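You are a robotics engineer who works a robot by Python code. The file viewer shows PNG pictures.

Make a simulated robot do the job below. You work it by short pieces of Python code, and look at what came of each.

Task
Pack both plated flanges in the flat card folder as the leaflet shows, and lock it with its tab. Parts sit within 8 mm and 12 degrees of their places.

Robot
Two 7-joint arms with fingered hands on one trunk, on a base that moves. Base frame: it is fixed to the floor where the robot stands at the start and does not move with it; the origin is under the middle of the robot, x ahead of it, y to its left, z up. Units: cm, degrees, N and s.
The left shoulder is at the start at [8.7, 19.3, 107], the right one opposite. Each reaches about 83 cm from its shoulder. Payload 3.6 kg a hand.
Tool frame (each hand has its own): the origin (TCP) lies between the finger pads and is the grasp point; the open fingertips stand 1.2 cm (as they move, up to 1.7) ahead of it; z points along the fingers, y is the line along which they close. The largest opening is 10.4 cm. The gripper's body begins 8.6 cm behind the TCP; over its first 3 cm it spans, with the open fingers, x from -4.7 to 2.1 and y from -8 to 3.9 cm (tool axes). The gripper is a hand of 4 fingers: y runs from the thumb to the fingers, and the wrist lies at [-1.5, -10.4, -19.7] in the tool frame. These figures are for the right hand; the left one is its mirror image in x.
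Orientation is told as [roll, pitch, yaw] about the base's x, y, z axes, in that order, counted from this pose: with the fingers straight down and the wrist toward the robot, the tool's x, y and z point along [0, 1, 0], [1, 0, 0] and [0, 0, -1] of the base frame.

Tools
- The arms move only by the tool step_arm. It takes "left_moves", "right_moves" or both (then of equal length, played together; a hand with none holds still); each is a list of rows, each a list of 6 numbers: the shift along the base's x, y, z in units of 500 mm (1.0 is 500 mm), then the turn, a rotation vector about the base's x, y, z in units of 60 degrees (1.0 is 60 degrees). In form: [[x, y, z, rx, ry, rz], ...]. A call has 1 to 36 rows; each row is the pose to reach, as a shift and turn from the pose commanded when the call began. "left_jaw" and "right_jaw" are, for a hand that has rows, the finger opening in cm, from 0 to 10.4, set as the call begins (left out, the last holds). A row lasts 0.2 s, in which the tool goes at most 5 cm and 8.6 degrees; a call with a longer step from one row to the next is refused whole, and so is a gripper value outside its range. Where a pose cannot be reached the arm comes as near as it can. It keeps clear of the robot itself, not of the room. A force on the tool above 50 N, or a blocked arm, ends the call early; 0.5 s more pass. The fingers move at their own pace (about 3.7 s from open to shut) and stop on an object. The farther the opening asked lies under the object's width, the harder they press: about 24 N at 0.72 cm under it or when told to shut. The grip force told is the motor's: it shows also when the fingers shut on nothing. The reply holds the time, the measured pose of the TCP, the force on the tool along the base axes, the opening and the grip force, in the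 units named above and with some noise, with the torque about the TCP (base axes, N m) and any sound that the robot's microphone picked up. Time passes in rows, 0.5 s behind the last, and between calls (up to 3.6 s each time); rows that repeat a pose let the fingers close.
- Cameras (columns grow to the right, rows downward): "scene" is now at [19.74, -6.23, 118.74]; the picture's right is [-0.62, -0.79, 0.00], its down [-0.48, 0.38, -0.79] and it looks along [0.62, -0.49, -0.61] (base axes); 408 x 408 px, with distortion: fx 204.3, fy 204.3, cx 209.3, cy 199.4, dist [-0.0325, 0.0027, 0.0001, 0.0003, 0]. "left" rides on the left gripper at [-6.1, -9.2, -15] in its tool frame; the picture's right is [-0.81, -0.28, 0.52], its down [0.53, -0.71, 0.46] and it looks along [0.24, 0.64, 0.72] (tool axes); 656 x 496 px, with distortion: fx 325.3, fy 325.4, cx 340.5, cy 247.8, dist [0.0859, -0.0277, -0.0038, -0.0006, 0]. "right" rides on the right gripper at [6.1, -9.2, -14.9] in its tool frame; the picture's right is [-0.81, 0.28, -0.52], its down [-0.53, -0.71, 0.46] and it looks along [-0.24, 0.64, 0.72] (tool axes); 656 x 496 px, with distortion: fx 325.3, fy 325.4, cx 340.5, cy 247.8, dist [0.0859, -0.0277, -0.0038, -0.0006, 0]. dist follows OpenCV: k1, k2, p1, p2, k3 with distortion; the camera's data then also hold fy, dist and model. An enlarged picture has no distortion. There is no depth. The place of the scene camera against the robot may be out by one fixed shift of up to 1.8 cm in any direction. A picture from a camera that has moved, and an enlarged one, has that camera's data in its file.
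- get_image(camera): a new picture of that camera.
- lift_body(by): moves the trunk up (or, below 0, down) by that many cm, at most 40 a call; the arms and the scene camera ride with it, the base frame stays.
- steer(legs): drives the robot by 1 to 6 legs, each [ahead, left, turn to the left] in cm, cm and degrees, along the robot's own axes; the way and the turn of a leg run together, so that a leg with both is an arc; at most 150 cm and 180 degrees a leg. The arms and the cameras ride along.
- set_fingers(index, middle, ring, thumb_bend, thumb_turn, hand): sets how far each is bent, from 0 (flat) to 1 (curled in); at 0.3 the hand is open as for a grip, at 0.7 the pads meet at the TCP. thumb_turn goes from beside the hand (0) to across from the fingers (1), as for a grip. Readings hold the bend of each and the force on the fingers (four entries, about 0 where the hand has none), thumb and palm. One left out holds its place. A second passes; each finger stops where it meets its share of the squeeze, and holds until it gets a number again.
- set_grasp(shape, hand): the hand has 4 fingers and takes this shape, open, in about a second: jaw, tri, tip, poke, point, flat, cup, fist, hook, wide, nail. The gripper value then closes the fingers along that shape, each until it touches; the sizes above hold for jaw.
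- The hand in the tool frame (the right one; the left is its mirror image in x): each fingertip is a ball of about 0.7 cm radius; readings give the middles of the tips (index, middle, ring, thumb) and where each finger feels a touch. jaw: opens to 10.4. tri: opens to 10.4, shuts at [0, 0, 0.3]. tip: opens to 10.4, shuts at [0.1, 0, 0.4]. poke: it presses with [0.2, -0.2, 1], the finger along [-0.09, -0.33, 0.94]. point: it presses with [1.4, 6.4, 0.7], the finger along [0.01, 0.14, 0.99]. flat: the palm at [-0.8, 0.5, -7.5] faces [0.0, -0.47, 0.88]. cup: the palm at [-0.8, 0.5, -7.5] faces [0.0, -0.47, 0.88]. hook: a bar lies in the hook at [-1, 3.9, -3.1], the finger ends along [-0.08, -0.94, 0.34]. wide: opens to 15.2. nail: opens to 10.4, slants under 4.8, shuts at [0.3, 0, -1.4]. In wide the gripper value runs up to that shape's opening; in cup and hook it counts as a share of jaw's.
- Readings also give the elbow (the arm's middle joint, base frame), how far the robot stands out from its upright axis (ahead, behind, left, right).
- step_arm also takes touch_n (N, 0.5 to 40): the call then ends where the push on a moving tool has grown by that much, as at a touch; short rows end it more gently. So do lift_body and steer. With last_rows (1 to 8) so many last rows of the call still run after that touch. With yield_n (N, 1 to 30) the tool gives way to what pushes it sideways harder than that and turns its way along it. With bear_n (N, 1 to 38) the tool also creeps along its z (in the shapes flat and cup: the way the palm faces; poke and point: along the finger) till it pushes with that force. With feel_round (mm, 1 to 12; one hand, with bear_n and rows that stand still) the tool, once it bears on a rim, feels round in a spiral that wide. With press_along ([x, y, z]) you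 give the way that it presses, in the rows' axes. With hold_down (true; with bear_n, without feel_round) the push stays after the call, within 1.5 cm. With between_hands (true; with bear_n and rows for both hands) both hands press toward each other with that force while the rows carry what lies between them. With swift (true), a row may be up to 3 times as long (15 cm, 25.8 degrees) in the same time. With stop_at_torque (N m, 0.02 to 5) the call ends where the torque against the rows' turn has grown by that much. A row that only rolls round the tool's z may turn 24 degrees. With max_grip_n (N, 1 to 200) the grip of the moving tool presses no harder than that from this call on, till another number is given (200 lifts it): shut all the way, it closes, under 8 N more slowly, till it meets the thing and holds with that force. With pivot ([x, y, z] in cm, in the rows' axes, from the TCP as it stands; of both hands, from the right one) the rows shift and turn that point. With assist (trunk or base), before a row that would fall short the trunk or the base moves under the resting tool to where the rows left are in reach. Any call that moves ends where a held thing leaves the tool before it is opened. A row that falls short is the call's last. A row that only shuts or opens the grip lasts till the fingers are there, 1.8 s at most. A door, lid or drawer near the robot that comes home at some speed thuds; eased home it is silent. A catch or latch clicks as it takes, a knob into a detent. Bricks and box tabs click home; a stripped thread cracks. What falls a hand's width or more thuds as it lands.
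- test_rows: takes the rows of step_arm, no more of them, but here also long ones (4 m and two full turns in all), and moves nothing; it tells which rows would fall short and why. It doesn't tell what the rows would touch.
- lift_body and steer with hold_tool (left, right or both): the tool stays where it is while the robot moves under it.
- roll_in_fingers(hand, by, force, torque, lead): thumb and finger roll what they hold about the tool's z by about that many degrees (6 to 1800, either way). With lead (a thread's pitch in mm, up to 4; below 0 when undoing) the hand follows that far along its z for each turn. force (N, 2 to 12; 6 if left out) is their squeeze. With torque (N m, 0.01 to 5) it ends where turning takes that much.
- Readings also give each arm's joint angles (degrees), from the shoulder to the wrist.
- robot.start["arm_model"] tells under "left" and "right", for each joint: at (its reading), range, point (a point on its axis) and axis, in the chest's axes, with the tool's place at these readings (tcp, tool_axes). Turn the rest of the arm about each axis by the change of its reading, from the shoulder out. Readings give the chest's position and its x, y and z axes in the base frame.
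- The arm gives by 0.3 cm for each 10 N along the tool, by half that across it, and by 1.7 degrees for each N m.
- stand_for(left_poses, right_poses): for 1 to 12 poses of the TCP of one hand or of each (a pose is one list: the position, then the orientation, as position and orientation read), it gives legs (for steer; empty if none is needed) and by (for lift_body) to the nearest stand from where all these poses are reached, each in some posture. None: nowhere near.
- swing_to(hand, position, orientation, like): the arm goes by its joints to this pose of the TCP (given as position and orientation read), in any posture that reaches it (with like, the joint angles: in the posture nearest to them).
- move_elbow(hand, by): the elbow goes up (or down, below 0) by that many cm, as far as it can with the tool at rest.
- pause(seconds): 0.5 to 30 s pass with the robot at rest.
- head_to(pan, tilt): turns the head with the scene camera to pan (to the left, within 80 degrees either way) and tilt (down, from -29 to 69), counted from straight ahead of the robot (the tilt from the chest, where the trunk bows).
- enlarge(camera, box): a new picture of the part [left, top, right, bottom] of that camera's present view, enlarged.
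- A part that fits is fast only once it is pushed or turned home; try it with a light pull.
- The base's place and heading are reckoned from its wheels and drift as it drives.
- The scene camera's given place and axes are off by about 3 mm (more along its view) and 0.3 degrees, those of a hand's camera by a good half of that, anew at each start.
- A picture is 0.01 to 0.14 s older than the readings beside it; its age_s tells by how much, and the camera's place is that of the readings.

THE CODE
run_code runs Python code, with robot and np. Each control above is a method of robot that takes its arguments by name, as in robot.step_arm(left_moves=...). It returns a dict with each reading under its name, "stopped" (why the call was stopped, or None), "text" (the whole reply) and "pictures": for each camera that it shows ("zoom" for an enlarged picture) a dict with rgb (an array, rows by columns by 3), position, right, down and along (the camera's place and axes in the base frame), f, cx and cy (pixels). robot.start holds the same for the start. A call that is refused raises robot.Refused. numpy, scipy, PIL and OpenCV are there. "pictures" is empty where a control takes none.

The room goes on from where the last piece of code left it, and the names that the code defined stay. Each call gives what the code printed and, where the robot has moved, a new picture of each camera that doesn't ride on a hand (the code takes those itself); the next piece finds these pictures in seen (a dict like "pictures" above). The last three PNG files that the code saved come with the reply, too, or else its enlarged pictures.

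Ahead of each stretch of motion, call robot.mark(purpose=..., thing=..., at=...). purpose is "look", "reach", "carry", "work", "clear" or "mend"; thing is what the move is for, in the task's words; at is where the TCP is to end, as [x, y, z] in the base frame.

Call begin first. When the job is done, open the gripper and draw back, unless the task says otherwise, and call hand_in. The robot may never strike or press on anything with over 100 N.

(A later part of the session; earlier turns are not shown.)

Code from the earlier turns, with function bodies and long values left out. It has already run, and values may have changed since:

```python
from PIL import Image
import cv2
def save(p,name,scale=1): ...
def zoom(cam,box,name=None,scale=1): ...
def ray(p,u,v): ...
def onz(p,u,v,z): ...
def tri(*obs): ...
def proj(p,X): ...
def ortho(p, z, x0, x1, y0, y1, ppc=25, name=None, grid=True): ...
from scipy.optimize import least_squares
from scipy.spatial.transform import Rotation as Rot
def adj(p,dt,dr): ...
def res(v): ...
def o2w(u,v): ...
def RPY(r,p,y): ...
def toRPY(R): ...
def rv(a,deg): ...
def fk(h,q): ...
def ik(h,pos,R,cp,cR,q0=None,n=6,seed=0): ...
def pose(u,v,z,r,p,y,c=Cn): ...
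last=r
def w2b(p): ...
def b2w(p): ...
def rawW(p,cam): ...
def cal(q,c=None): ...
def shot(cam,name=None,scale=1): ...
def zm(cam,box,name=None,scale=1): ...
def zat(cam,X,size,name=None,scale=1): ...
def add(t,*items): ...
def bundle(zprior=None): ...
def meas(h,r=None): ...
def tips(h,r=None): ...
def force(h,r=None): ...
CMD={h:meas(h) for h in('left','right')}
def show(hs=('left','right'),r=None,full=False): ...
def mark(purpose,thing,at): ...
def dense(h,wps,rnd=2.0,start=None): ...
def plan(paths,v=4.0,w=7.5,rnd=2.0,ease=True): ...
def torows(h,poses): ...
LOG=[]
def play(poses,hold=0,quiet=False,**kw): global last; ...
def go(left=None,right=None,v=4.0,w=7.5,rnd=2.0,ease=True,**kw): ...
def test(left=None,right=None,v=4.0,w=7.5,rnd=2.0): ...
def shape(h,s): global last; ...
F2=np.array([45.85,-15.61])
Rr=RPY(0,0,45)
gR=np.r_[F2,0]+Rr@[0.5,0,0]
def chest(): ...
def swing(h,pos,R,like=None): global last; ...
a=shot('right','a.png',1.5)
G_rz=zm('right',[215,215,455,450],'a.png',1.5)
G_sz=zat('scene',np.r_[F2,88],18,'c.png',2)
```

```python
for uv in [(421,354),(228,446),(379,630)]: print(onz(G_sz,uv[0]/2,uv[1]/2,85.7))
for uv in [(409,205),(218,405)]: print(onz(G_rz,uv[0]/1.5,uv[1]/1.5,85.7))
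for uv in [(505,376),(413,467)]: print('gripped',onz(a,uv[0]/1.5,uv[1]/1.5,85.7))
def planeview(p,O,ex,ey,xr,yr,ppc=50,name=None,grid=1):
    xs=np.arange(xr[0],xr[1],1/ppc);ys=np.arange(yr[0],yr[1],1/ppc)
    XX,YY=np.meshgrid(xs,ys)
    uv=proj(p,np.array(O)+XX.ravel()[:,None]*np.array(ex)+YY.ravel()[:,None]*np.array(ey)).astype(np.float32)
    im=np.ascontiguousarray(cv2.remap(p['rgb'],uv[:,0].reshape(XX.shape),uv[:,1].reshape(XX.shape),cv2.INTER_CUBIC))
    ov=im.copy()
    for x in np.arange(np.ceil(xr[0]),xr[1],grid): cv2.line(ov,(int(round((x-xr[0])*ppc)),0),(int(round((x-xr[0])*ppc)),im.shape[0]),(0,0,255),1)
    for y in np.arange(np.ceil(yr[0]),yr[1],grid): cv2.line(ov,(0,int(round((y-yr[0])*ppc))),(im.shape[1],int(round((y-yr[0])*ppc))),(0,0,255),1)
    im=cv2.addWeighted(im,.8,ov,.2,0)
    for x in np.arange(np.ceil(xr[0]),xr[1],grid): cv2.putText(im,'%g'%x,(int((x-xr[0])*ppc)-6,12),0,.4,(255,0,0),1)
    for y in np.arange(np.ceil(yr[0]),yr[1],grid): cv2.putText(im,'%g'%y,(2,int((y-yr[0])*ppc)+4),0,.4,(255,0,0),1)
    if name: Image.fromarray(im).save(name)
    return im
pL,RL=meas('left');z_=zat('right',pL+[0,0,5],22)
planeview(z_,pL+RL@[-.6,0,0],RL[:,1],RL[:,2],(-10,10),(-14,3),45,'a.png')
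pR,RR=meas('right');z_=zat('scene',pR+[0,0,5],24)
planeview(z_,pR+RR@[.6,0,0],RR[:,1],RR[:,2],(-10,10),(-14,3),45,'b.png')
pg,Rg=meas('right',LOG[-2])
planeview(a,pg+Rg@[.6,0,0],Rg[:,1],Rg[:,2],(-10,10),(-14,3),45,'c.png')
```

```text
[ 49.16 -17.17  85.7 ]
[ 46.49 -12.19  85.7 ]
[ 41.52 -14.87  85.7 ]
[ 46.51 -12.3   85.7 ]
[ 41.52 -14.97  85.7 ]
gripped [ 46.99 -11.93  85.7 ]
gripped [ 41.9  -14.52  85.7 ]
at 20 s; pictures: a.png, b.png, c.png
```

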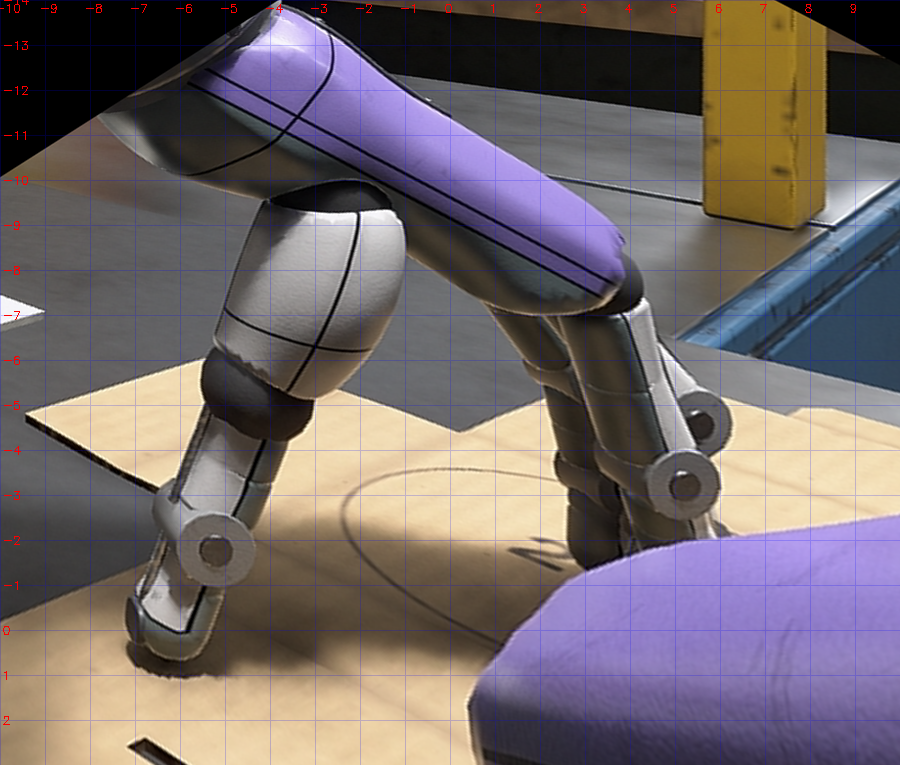

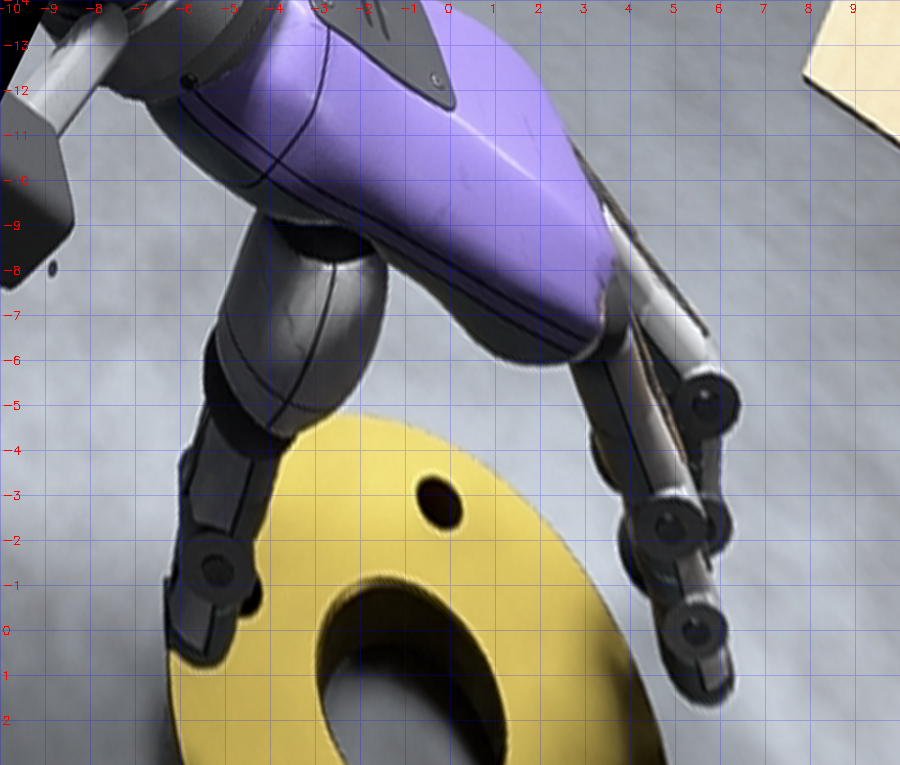

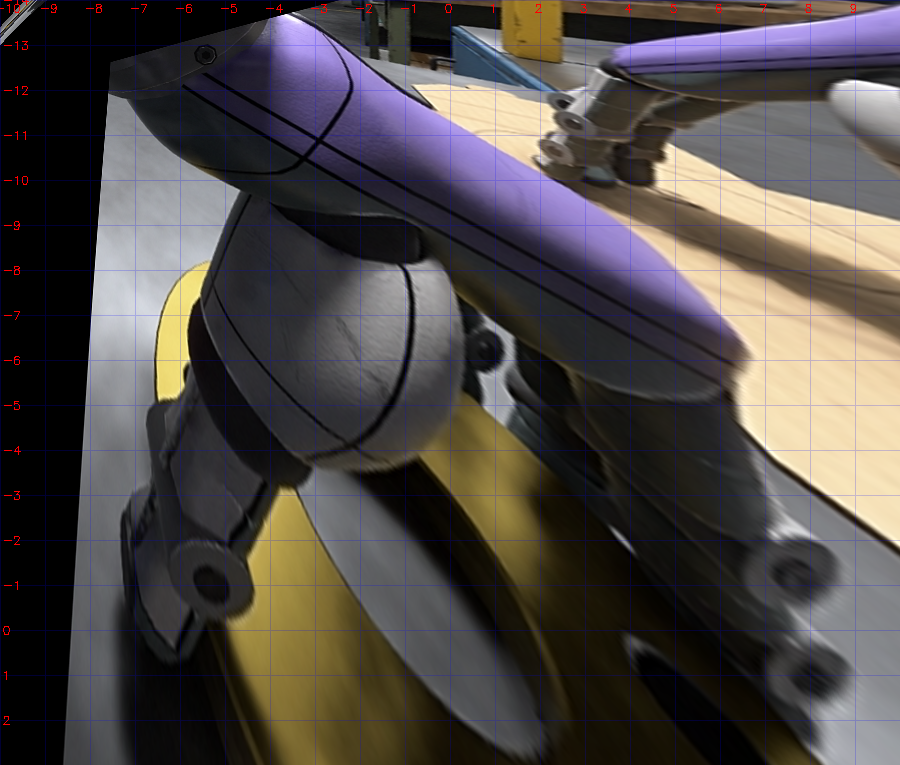

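```python
F2=np.array([45.35,-16.08])
gR=np.r_[F2,0]+Rr@[0,-3.75,0]
mark('mend','plated flange',gR+[0,0,85.4])
shape('right','tri');show('right',full=True)
go(right=[(gR+[0,0,87.6],Rr)],v=0.8,right_jaw=5.8,hold=1,quiet=True);show('right',full=True)
a=zm('right',[215,200,455,435],'a.png',1.5)
b=zat('scene',np.r_[F2,88],18,'b.png',2)
```

```text
t 20.8 stopped: None
  right [ 45.57 -15.34  88.38] [-0.1  0.  45.1] F [ 0.5  0.7 -0.3] w 9.75 grip 0.0 ff [0.0, 0.0, 0.0, 0.0, 0.0, 0.1]
    idx [ 49.01 -10.61  88.12] mid [ 50.33 -11.81  88.05] ring [ 46.72 -17.69  93.66] thumb [ 41.41 -19.5   88.16]
    q [55.2, 52.5, -40.8, 118.6, 57.9, -64.2, 3.0] elbow [ 18.31 -43.2  104.11] tri [0.31, 0.3, 0.94, 0.35, 0.99] [[0.9, 5.78, 0.26], [-0.88, 5.86, 0.33], [-2.49, -0.85, -5.28], [0.01, -5.88, 0.22]]
t 22.9 stopped: None
  > right joints allow a turn about the tool's z of: [80.0, -190.0]
  right [ 42.7  -18.85  87.5 ] [-0.1  0.  45.1] F [ 0.1  0.2 -0.8] w 5.75 grip 0.0 ff [0.0, 0.0, 0.0, 0.0, 0.0, 0.0]
    idx [ 44.66 -15.67  87.1 ] mid [ 45.91 -16.89  87.08] ring [ 43.97 -21.    93.01] thumb [ 40.03 -21.5   87.16]
    q [48.0, 61.6, -37.8, 122.5, 61.2, -57.5, 1.2] elbow [ 14.61 -46.12 106.14] tri [0.48, 0.48, 0.95, 0.49, 1.0] [[0.86, 3.64, 0.4], [-0.89, 3.66, 0.42], [-2.43, -0.62, -5.51], [0.02, -3.76, 0.34]]
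at 23 s; pictures: scene, a.png, b.png
```

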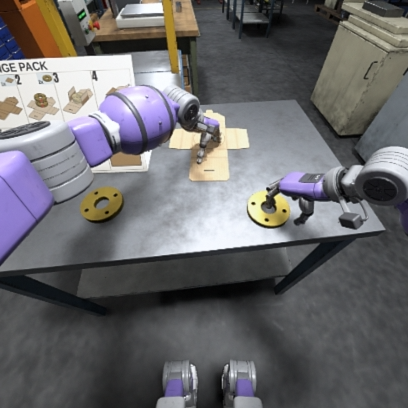

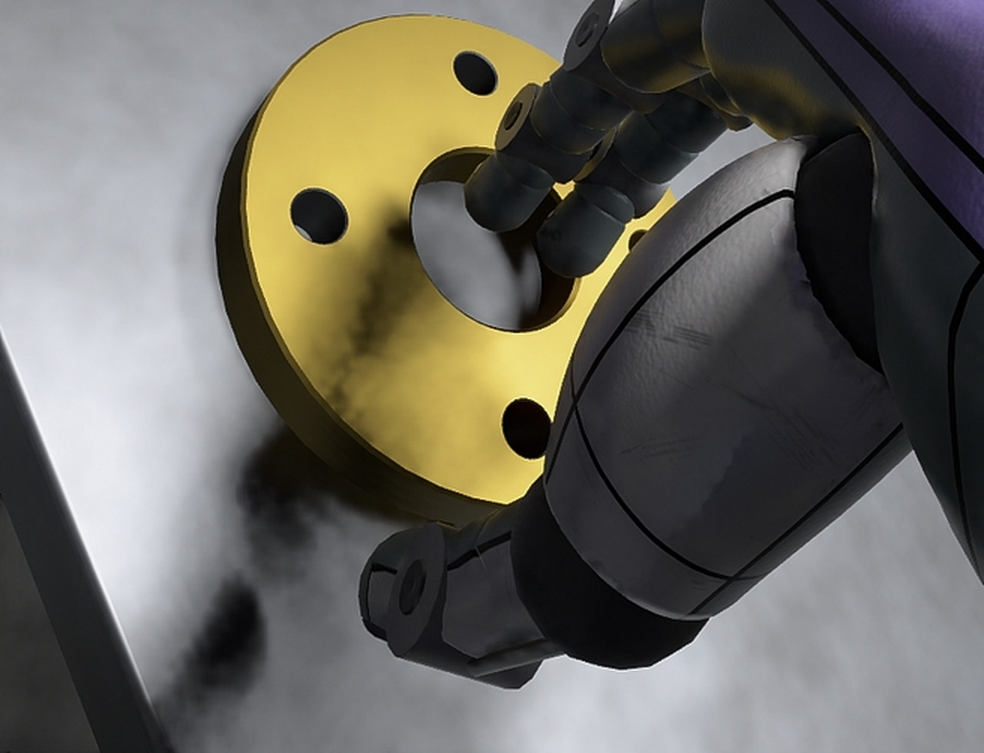

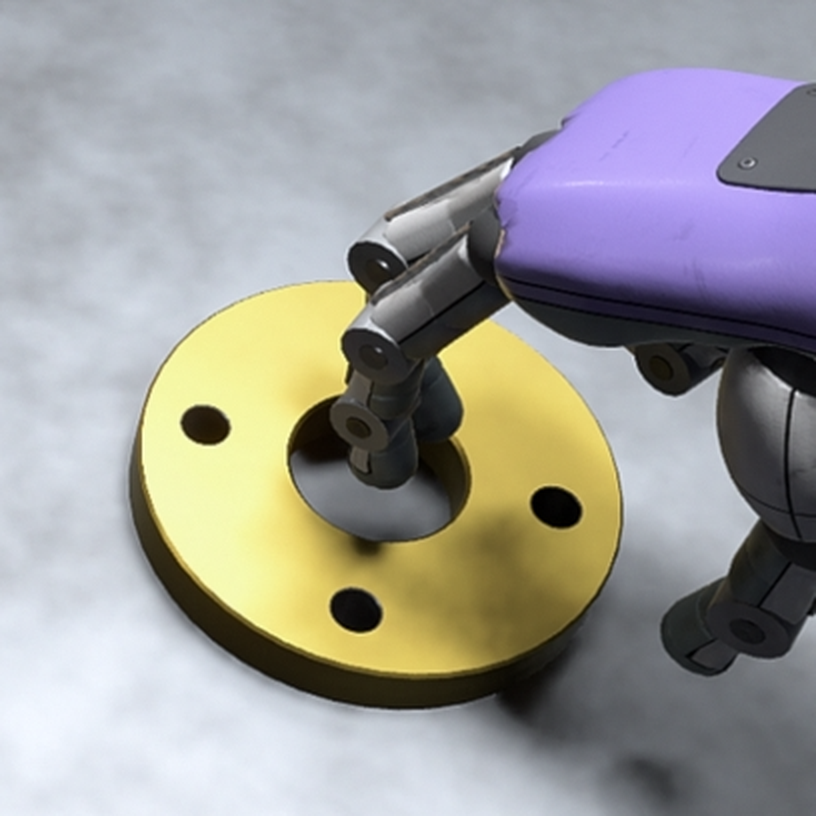

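```python
gR=np.r_[F2,0]+Rr@[0,-3.57,0]
Rg=rv(Rr[:,0],-1.5)@Rr;print((Rg@[0,2.6,0])[2])
mark('reach','plated flange',gR+[0,0,85.35])
go(right=[(gR+[0,0,85.33],Rg)],v=1.0,quiet=True);show('right')
if force('right')[2]<4:
    go(right=[(gR+[0,0,85.33],Rg)],right_jaw=0,hold=5,quiet=True);show('right',full=True)
    a=zm('right',[215,200,455,435],'a.png',1.5)
```

```text
0.0680600656004702
t 24.3 stopped: None
  > right joints allow a turn about the tool's z of: [90.0, -190.0]
  right [ 42.98 -18.61  85.27] [-0.2 -1.5 45.2] F [ 0.3 -0.2 -0.4] w 5.77 grip 0.0 ff [0.0, 0.0, 0.0, 0.0, 0.2, 0.0]
    idx [ 44.94 -15.42  84.96] mid [ 46.2  -16.64  84.95] ring [ 44.15 -20.85  90.77] thumb [ 40.32 -21.26  84.83]
t 26.9 stopped: None
  > left_mean force: [0.14, -0.12, 0.01]
  > right_mean force: [1.32, 0.13, -0.07]
  > right_touch: [[1.11, 1.9, 0.41], [-1.04, 1.93, 0.36], -, [0.12, -1.84, 0.33]]
  > right joints allow a turn about the tool's z of: [90.0, -190.0]
  right [ 42.99 -18.61  85.38] [-0.4 -1.5 44.9] F [ 2.7 -1.2  0.2] w 2.9 grip 24.2 ff [13.2, 10.6, 0.1, 0.1, 22.7, 0.0]
    idx [ 44.08 -16.37  85.01] mid [ 45.12 -17.49  84.99] ring [ 44.25 -20.75  91.81] thumb [ 41.42 -20.07  85.03]
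    q [45.1, 60.6, -38.6, 120.5, 58.5, -53.1, -0.2] elbow [ 14.01 -45.78 105.49] tri [0.58, 0.58, 1.0, 0.58, 1.0] [[0.82, 2.34, 0.43], [-0.71, 2.29, 0.46], [-2.45, -0.45, -6.43], [0.07, -2.15, 0.29]]
at 27 s; pictures: scene, a.png
```

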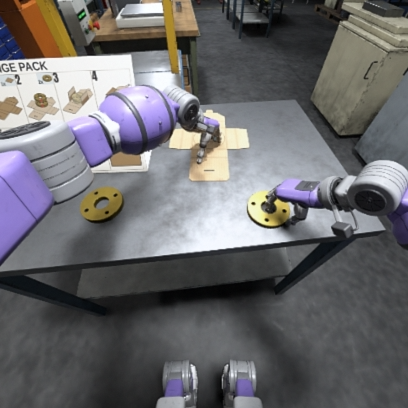

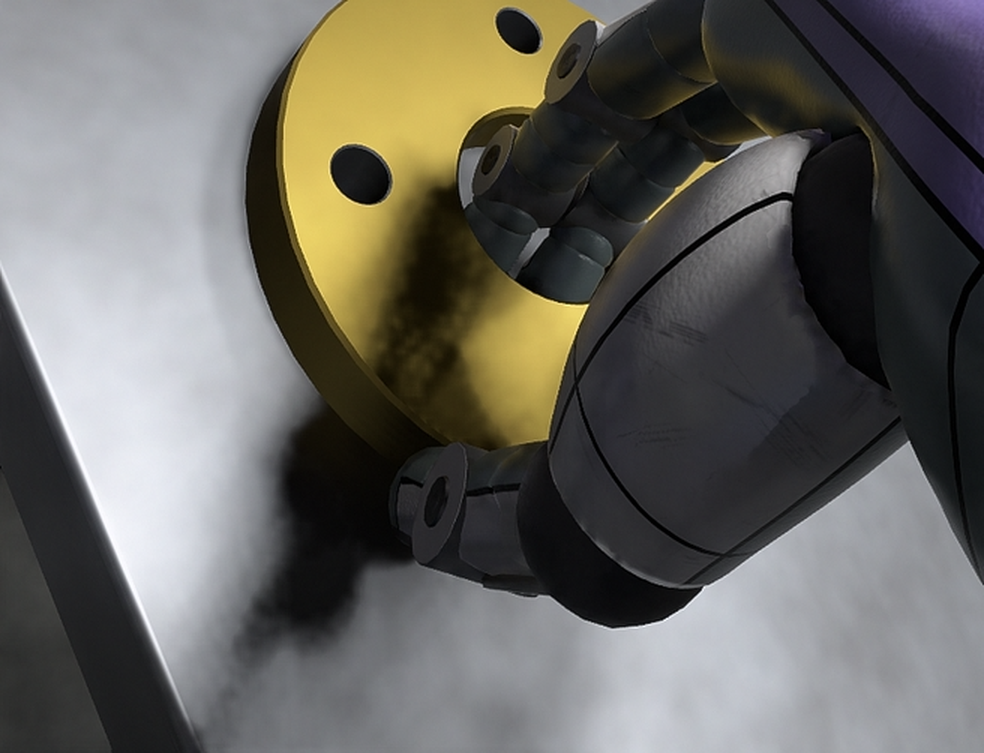

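```python
mark('carry','plated flange',gR+[0,0,87])
go(right=[(gR+[0,0,87.0],Rg)],v=0.45,hold=2,quiet=True);show('right',full=True);print(last['right_wrist_torque'])
a2=zm('right',[215,200,455,435],'a.png',1.5)
b=zat('scene',np.r_[F2,88],18,'b.png',2)
```

```text
t 28.6 stopped: None
  > left_mean force: [-0.19, 0.03, -0.31]
  > right_mean force: [0.18, 0.32, -9.63]
  > right_touch: [[1.04, 1.88, 0.43], [-0.75, 2.03, 0.44], -, [0.1, -1.79, 0.29]]
  > right joints allow a turn about the tool's z of: [80.0, -190.0]
  right [ 42.85 -18.6   86.57] [-0.4 -0.7 45.2] F [-0.4  0.2 -9.9] w 2.75 grip 24.4 ff [13.4, 12.9, 0.0, 0.0, 23.0, 0.0]
    idx [ 43.92 -16.36  86.16] mid [ 45.06 -17.42  86.12] ring [ 44.22 -20.7   93.22] thumb [ 41.3  -20.17  86.24]
    q [46.7, 61.0, -38.1, 121.8, 59.7, -55.6, 0.6] elbow [ 14.27 -46.27 105.95] tri [0.57, 0.56, 1.0, 0.58, 1.0] [[0.82, 2.34, 0.43], [-0.73, 2.39, 0.48], [-2.5, -0.44, -6.64], [0.0, -2.21, 0.3]]
[-0.13, 0.32, 0.02]
at 29 s; pictures: scene, a.png, b.png
```

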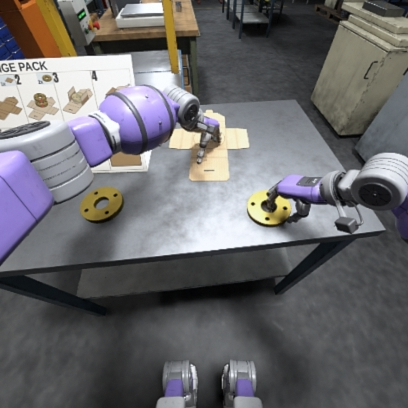

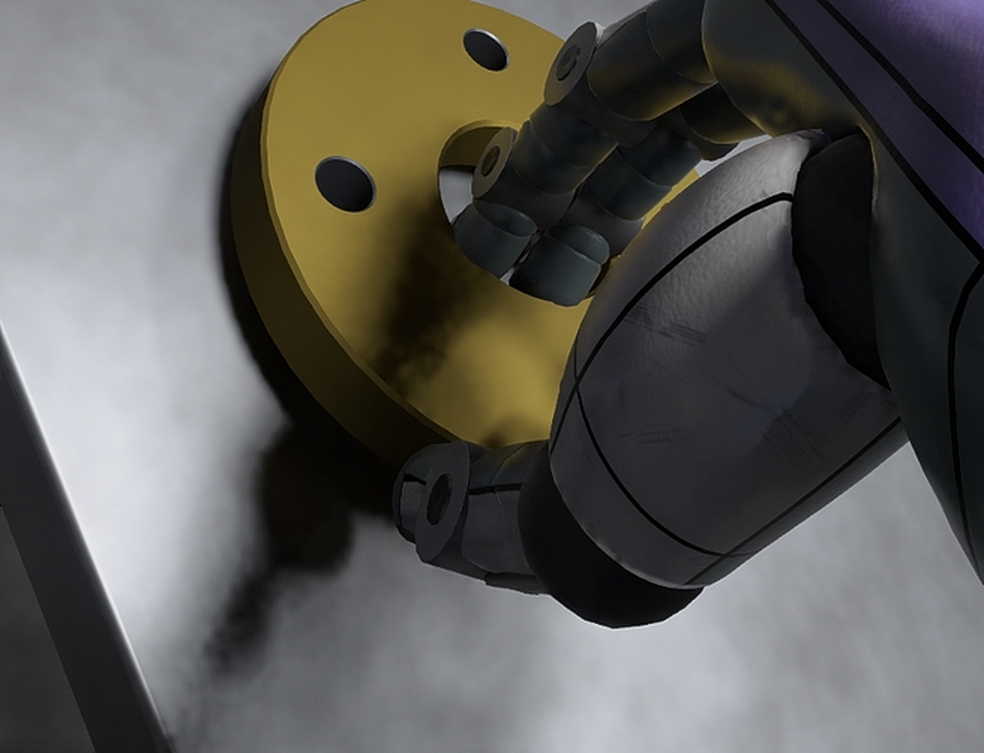

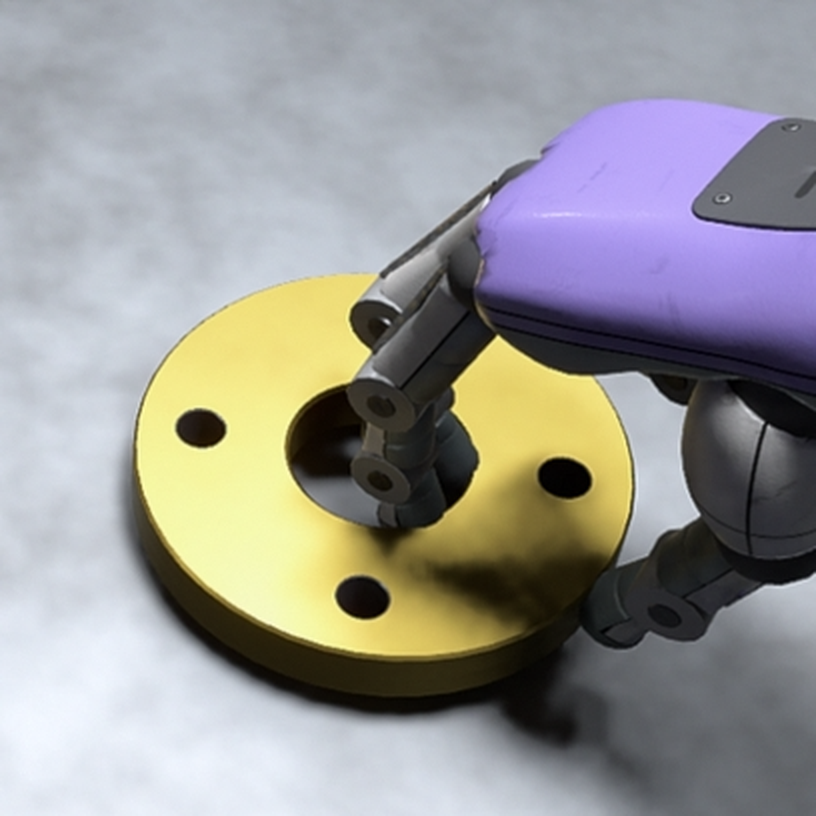

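```python
def flpts(x):
    R=Rot.from_rotvec(np.radians([x[3],x[4],0])).as_matrix()@rv([0,0,1],x[5])
    return np.array([x[:3]+R@[4.02*np.cos(k*np.pi/2),4.02*np.sin(k*np.pi/2),0] for k in range(4)]),R
def fitfl(ob,x0):
    f=lambda x:np.concatenate([(proj(p,flpts(x)[0][k])[0]-(np.array(uv)+.5)/s+.5) for p,s,k,uv in ob])
    s=least_squares(f,np.array(x0,float));print('fit',s.x,'rms',np.sqrt(np.mean(s.fun**2)).round(2));return s.x
def drawfl(p,x,name,scale):
    im=np.ascontiguousarray(cv2.resize(p['rgb'],None,fx=scale,fy=scale,interpolation=cv2.INTER_CUBIC));H,R=flpts(x)
    t=np.linspace(0,2*np.pi,120);c=np.c_[np.cos(t),np.sin(t),0*t]
    for ctr,rad in [(x[:3],5.5),(x[:3],2.0),(x[:3]-1.6*R[:,2],5.5)]+[(h,.55) for h in H]:
        for u in (proj(p,ctr+rad*c@R.T)+.5)*scale-.5: cv2.circle(im,(int(round(u[0])),int(round(u[1]))),1,(255,0,0),-1)
    Image.fromarray(im).save(name)
x=fitfl([(a2,1.5,1,(486,50)),(a2,1.5,2,(345,184)),(b,2,1,(200,428)),(b,2,2,(362,597)),(b,2,3,(565,477))],[45.3,-16,86.5,0,0,-17])
drawfl(a2,x,'a.png',1.5);drawfl(b,x,'b.png',2)
pR,RR=meas('right');print('in tool',RR.T@(x[:3]-pR))
show('left')
```

```text
fit [ 45.39 -15.92  86.25  -5.55   3.36 -15.19] rms 0.97
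in tool [0.09 3.69 0.36]
t 28.6 stopped: None
  > left_mean force: [-0.19, 0.03, -0.31]
  > right_mean force: [0.18, 0.32, -9.63]
  > right_touch: [[1.04, 1.88, 0.43], [-0.75, 2.03, 0.44], -, [0.1, -1.79, 0.29]]
  > right joints allow a turn about the tool's z of: [80.0, -190.0]
  left [67.98 -0.72 85.49] [  0.1  -0.2 -30. ] F [ 0.4 -0.5  0.7] w 10.35 grip 0.1 ff [0.0, 0.1, 0.0, 0.0, 0.0, 0.1]
    idx [72.65 -4.21 85.19] mid [73.69 -2.74 85.1 ] ring [74.51 -1.33 85.49] thumb [62.89  2.24 85.25]
at 29 s; pictures: a.png, b.png
```

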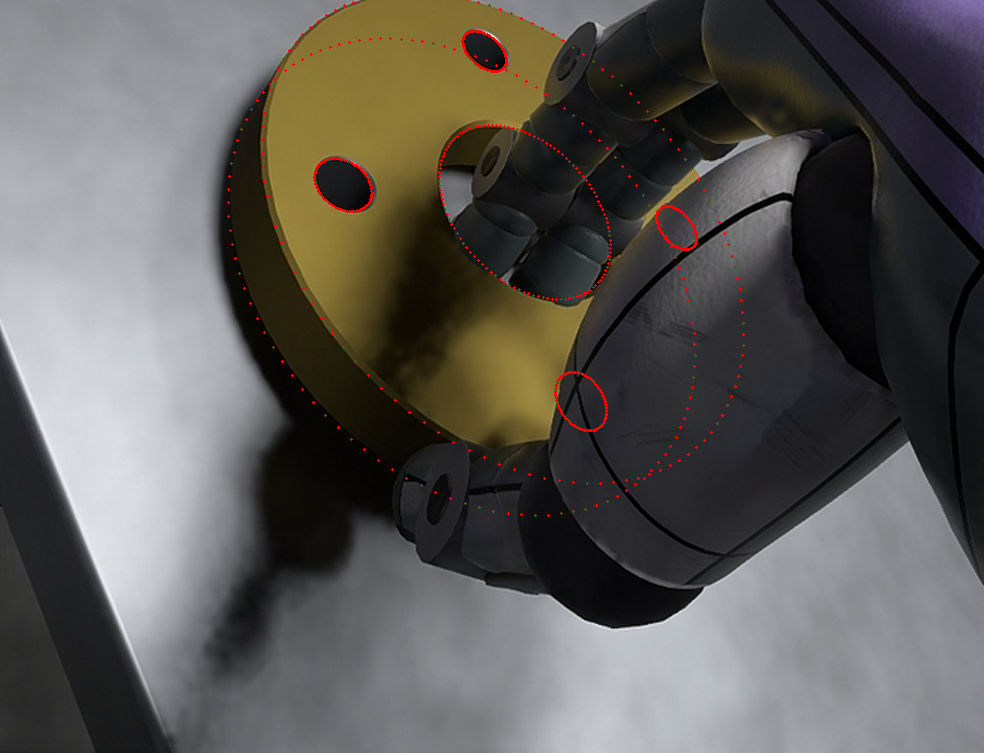

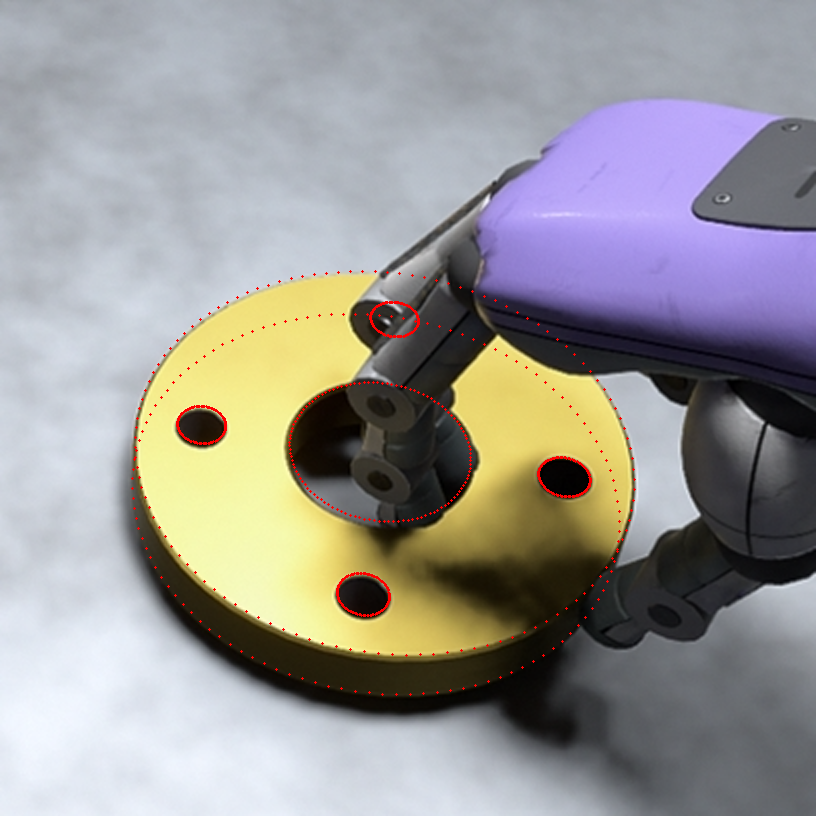

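```python
for z in (85.5,85.7,85.9):
    A_=onz(a,518/1.5,30/1.5,z);B_=onz(a,360/1.5,174/1.5,z);print(z,A_,B_,np.linalg.norm(A_-B_))
Rg2=rv(Rr[:,0],-5.5)@Rr
go(right=[(gR+[0,0,87.5],Rg2)],left=[([67.96,-0.68,85.25],)],v=0.4,w=2,hold=2,quiet=True);show();print(last['right_wrist_torque'])
a3=zm('right',[215,200,455,435],'a.png',1.5)
b3=zat('scene',np.r_[F2,88],18,'b.png',2)
```

```text
85.5 [ 46.73 -12.01  85.5 ] [ 41.65 -14.74  85.5 ] 5.762404829356912
85.7 [ 46.52 -12.13  85.7 ] [ 41.52 -14.82  85.7 ] 5.682604883800333
85.9 [ 46.31 -12.26  85.9 ] [ 41.38 -14.91  85.9 ] 5.602804938243762
t 30.3 stopped: None
  > left_mean force: [-0.26, 1.54, 4.11]
  > left_touch: [-, [0.87, 6.09, 1.22], -, -]
  > right_mean force: [-0.13, -0.23, -9.66]
  > right_touch: [[1.09, 1.98, 0.44], [-1.02, 1.95, 0.38], -, [0.15, -1.83, 0.32]]
  > left joints allow a turn about the tool's z of: [10.0, -60.0]
  > right joints allow a turn about the tool's z of: [90.0, -200.0]
  left [68.13 -0.83 85.34] [  0.1  -0.7 -30. ] F [-1.5  1.5  5.3] w 10.38 grip 0.2 ff [0.0, 4.2, 0.0, 0.0, 0.1, 0.0]
    idx [72.81 -4.31 85.09] mid [73.71 -2.78 84.97] ring [74.66 -1.44 85.39] thumb [63.04  2.13 85.05]
  right [ 42.69 -18.66  87.44] [-0.  -5.1 45.2] F [ 0.8  0.2 -9.1] w 2.75 grip 24.5 ff [15.3, 13.6, 0.2, 0.0, 23.7, 0.0]
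    idx [ 43.78 -16.41  87.22] mid [ 44.97 -17.48  87.2 ] ring [ 43.74 -21.16  94.01] thumb [ 41.   -20.19  86.96]
[-0.12, 0.33, 0.03]
at 30 s; pictures: scene, a.png, b.png
```

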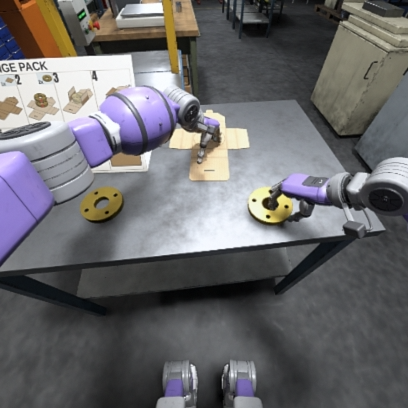

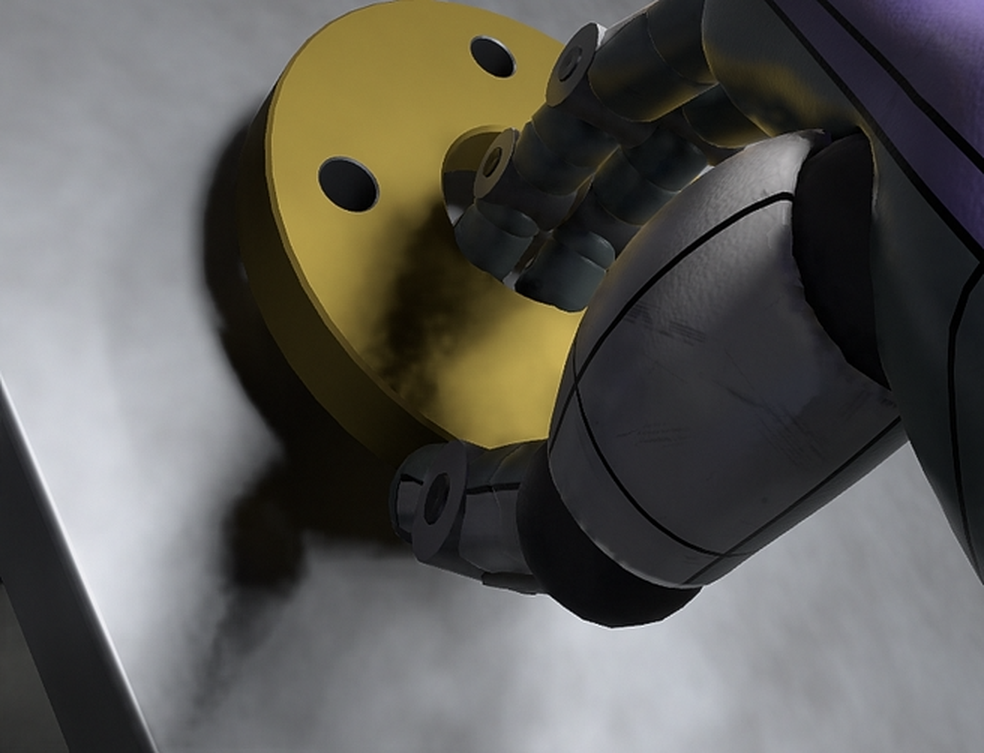

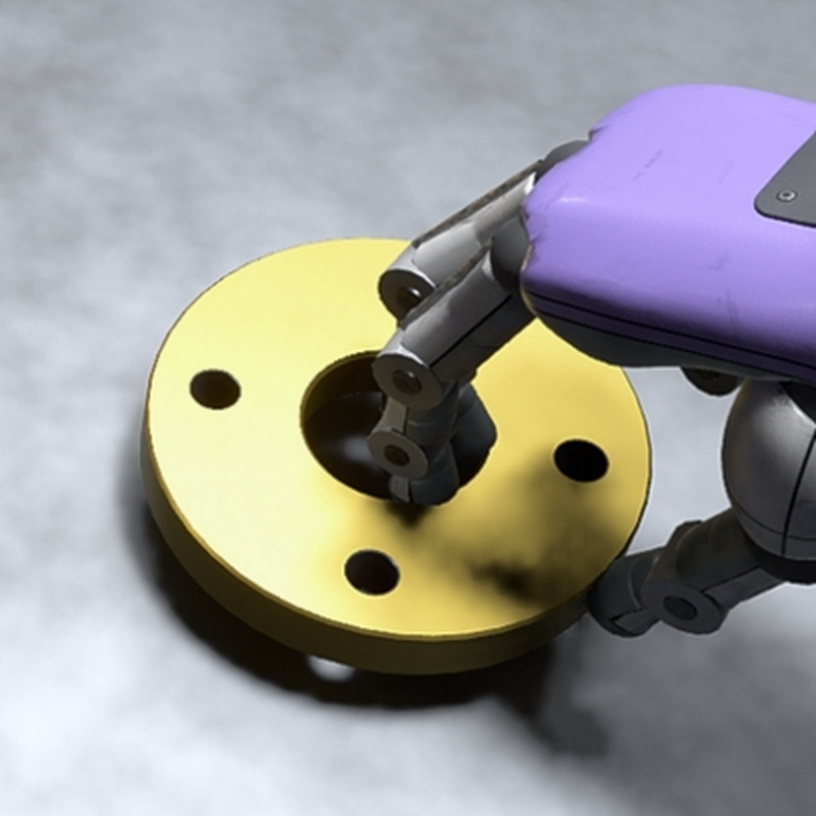

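```python
x3=fitfl([(a3,1.5,1,(493,56)),(a3,1.5,2,(349,184)),(b3,2,1,(215,388)),(b3,2,2,(372,572)),(b3,2,3,(581,460))],[45.3,-16,86.5,0,0,-17])
pR,RR=meas('right');print('in tool',RR.T@(x3[:3]-pR),RR.T@flpts(x3)[1][:,2])
print(onz(shot('left'),0,0,84.4))
test(left=[([43,-2,85.3],)],v=3)
```

```text
fit [ 45.43 -16.06  87.25  -3.01   0.4  -16.86] rms 0.49
in tool [-0.11  3.75  0.53] [ 0.03  0.13 -0.99]
[-152.85   17.51   84.4 ]
11 ['every row is in reach', 'left fingertips at the last pose, as now bent (base frame): [[47.3, -42.3, 85.0], [48.7, -41.4, 84.9], [50.2, -40.6, 85.3], [41.2, -32.3, 85.0]]']
at 30 s; pictures: scene
```

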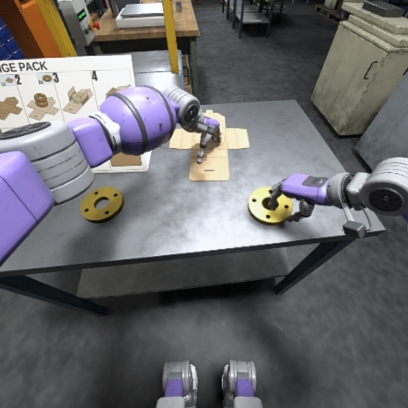

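```python
mark('work','card folder',[43,-2,85.25])
RLs=rv(RPY(0,0,-30)[:,0],-0.8)@RPY(0,0,-30)
go(left=[([66.5,-0.75,85.25],RLs),([43.2,-2,85.25],RLs)],v=3,rnd=0,bear_n=4,quiet=True);show();print(last['right_wrist_torque'])
a4=zm('right',[215,200,455,435],'a.png',1.5)
b4=zat('scene',[50,-5,84.4],46,'b.png',2.5)
c4=shot('right','c.png',1.5)
```

```text
t 33.0 stopped: None
  > left_touch: [-, [0.96, 6.28, 1.1], -, [0.03, -6.01, 0.81]]
  > right_touch: [[1.14, 2.04, 0.39], [-0.96, 1.93, 0.35], -, [0.06, -1.74, 0.3]]
  > left joints allow a turn about the tool's z of: [220.0, -60.0]
  left [43.46 -2.04 85.31] [  0.3  -1.5 -29.9] F [2.6 1.  5.5] w 9.91 grip 0.2 ff [0.1, 4.5, 0.0, 0.0, 2.0, 0.0]
    idx [48.15 -5.52 85.14] mid [49.2  -4.12 85.11] ring [50.   -2.64 85.45] thumb [38.38  0.91 84.94]
  right [ 42.72 -18.66  87.43] [-0.  -5.1 45.2] F [ 0.1 -0.2 -9.6] w 2.75 grip 23.8 ff [15.3, 13.8, 0.0, 0.1, 23.6, 0.0]
    idx [ 43.81 -16.4   87.21] mid [ 45.   -17.48  87.19] ring [ 43.77 -21.15  94.  ] thumb [ 41.03 -20.19  86.95]
[-0.13, 0.34, 0.02]
at 33 s; pictures: scene, a.png, b.png, c.png
```

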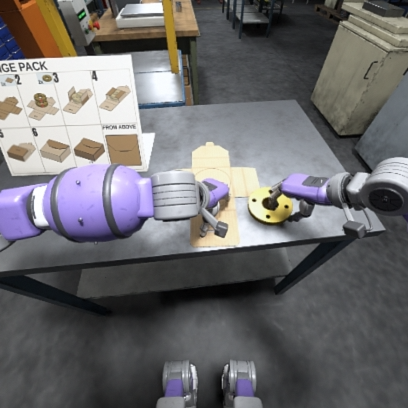

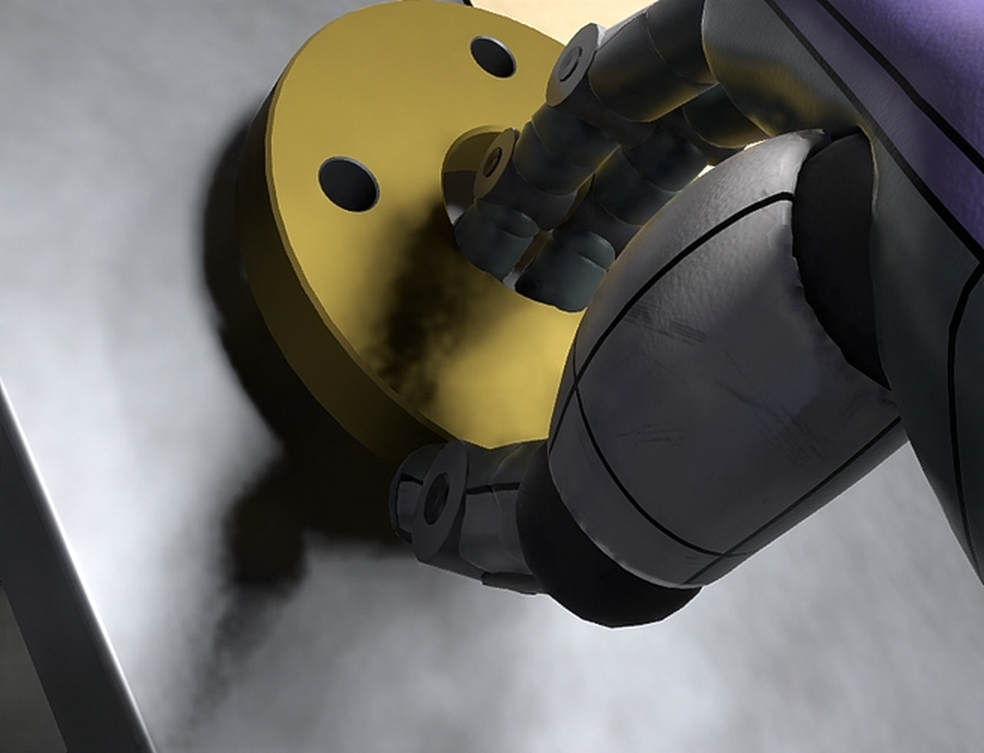

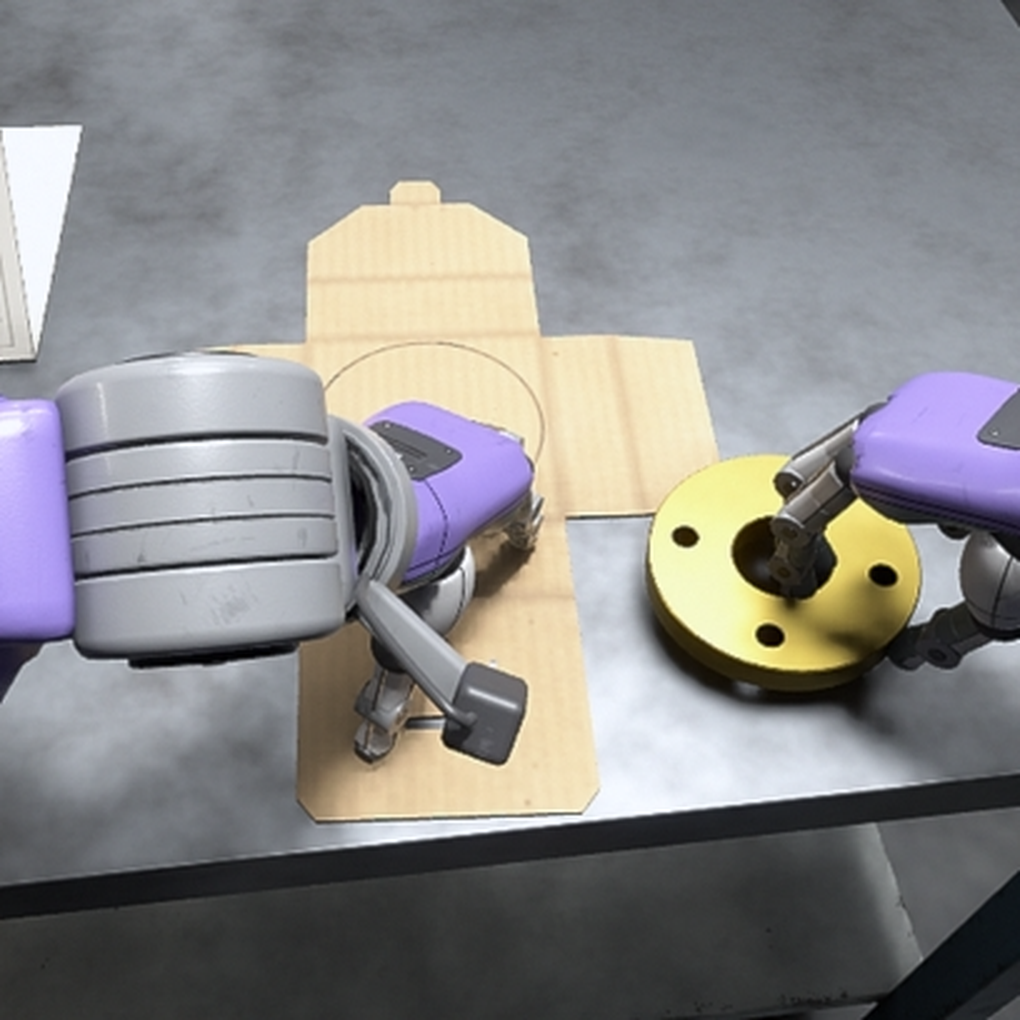

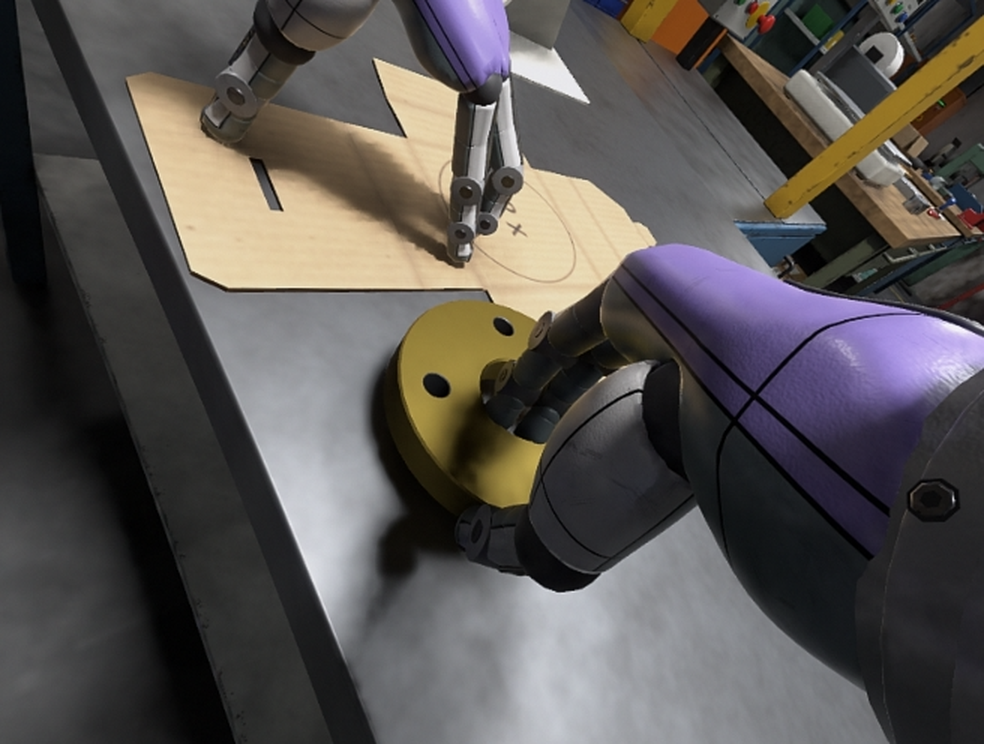

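```python
for uv in [(0,887),(1019,773)]: print('edge',onz(b4,uv[0]/2.5,uv[1]/2.5,84.1))
for uv in [(317,820),(581,813),(541,338),(305,344)]: print(onz(b4,uv[0]/2.5,uv[1]/2.5,84.4))
pL=CMD['left'][0];print(pL)
mark('work','card folder',pL+[-3.2,0,0])
go(left=[(pL+[-3.2,0,0],)],v=1.0,bear_n=4,quiet=True);show('left')
b5=zat('scene',[50,-3,84.4],42,'b.png',2.5)
```

```text
edge [32.55 14.89 84.1 ]
edge [ 37.03 -24.67  84.1 ]
[35.04  3.06 84.4 ]
[35.28 -7.13 84.4 ]
[60.93 -7.22 84.4 ]
[60.58  4.77 84.4 ]
[43.43 -2.06 85.15]
t 34.5 stopped: None
  > left_touch: [-, [0.89, 6.08, 1.14], -, [0.0, -5.95, 0.84]]
  > right_touch: [[1.09, 1.86, 0.42], [-0.93, 1.92, 0.33], -, [0.08, -1.82, 0.27]]
  > left joints allow a turn about the tool's z of: [230.0, -50.0]
  left [40.1  -2.07 85.24] [  0.1  -1.4 -30. ] F [0.4 0.1 3.6] w 9.54 grip 0.1 ff [0.0, 2.7, 0.0, 0.0, 0.9, 0.1]
    idx [44.78 -5.56 85.06] mid [45.65 -4.02 84.96] ring [46.63 -2.68 85.36] thumb [35.07  0.92 85.  ]
at 35 s; pictures: scene, b.png
```

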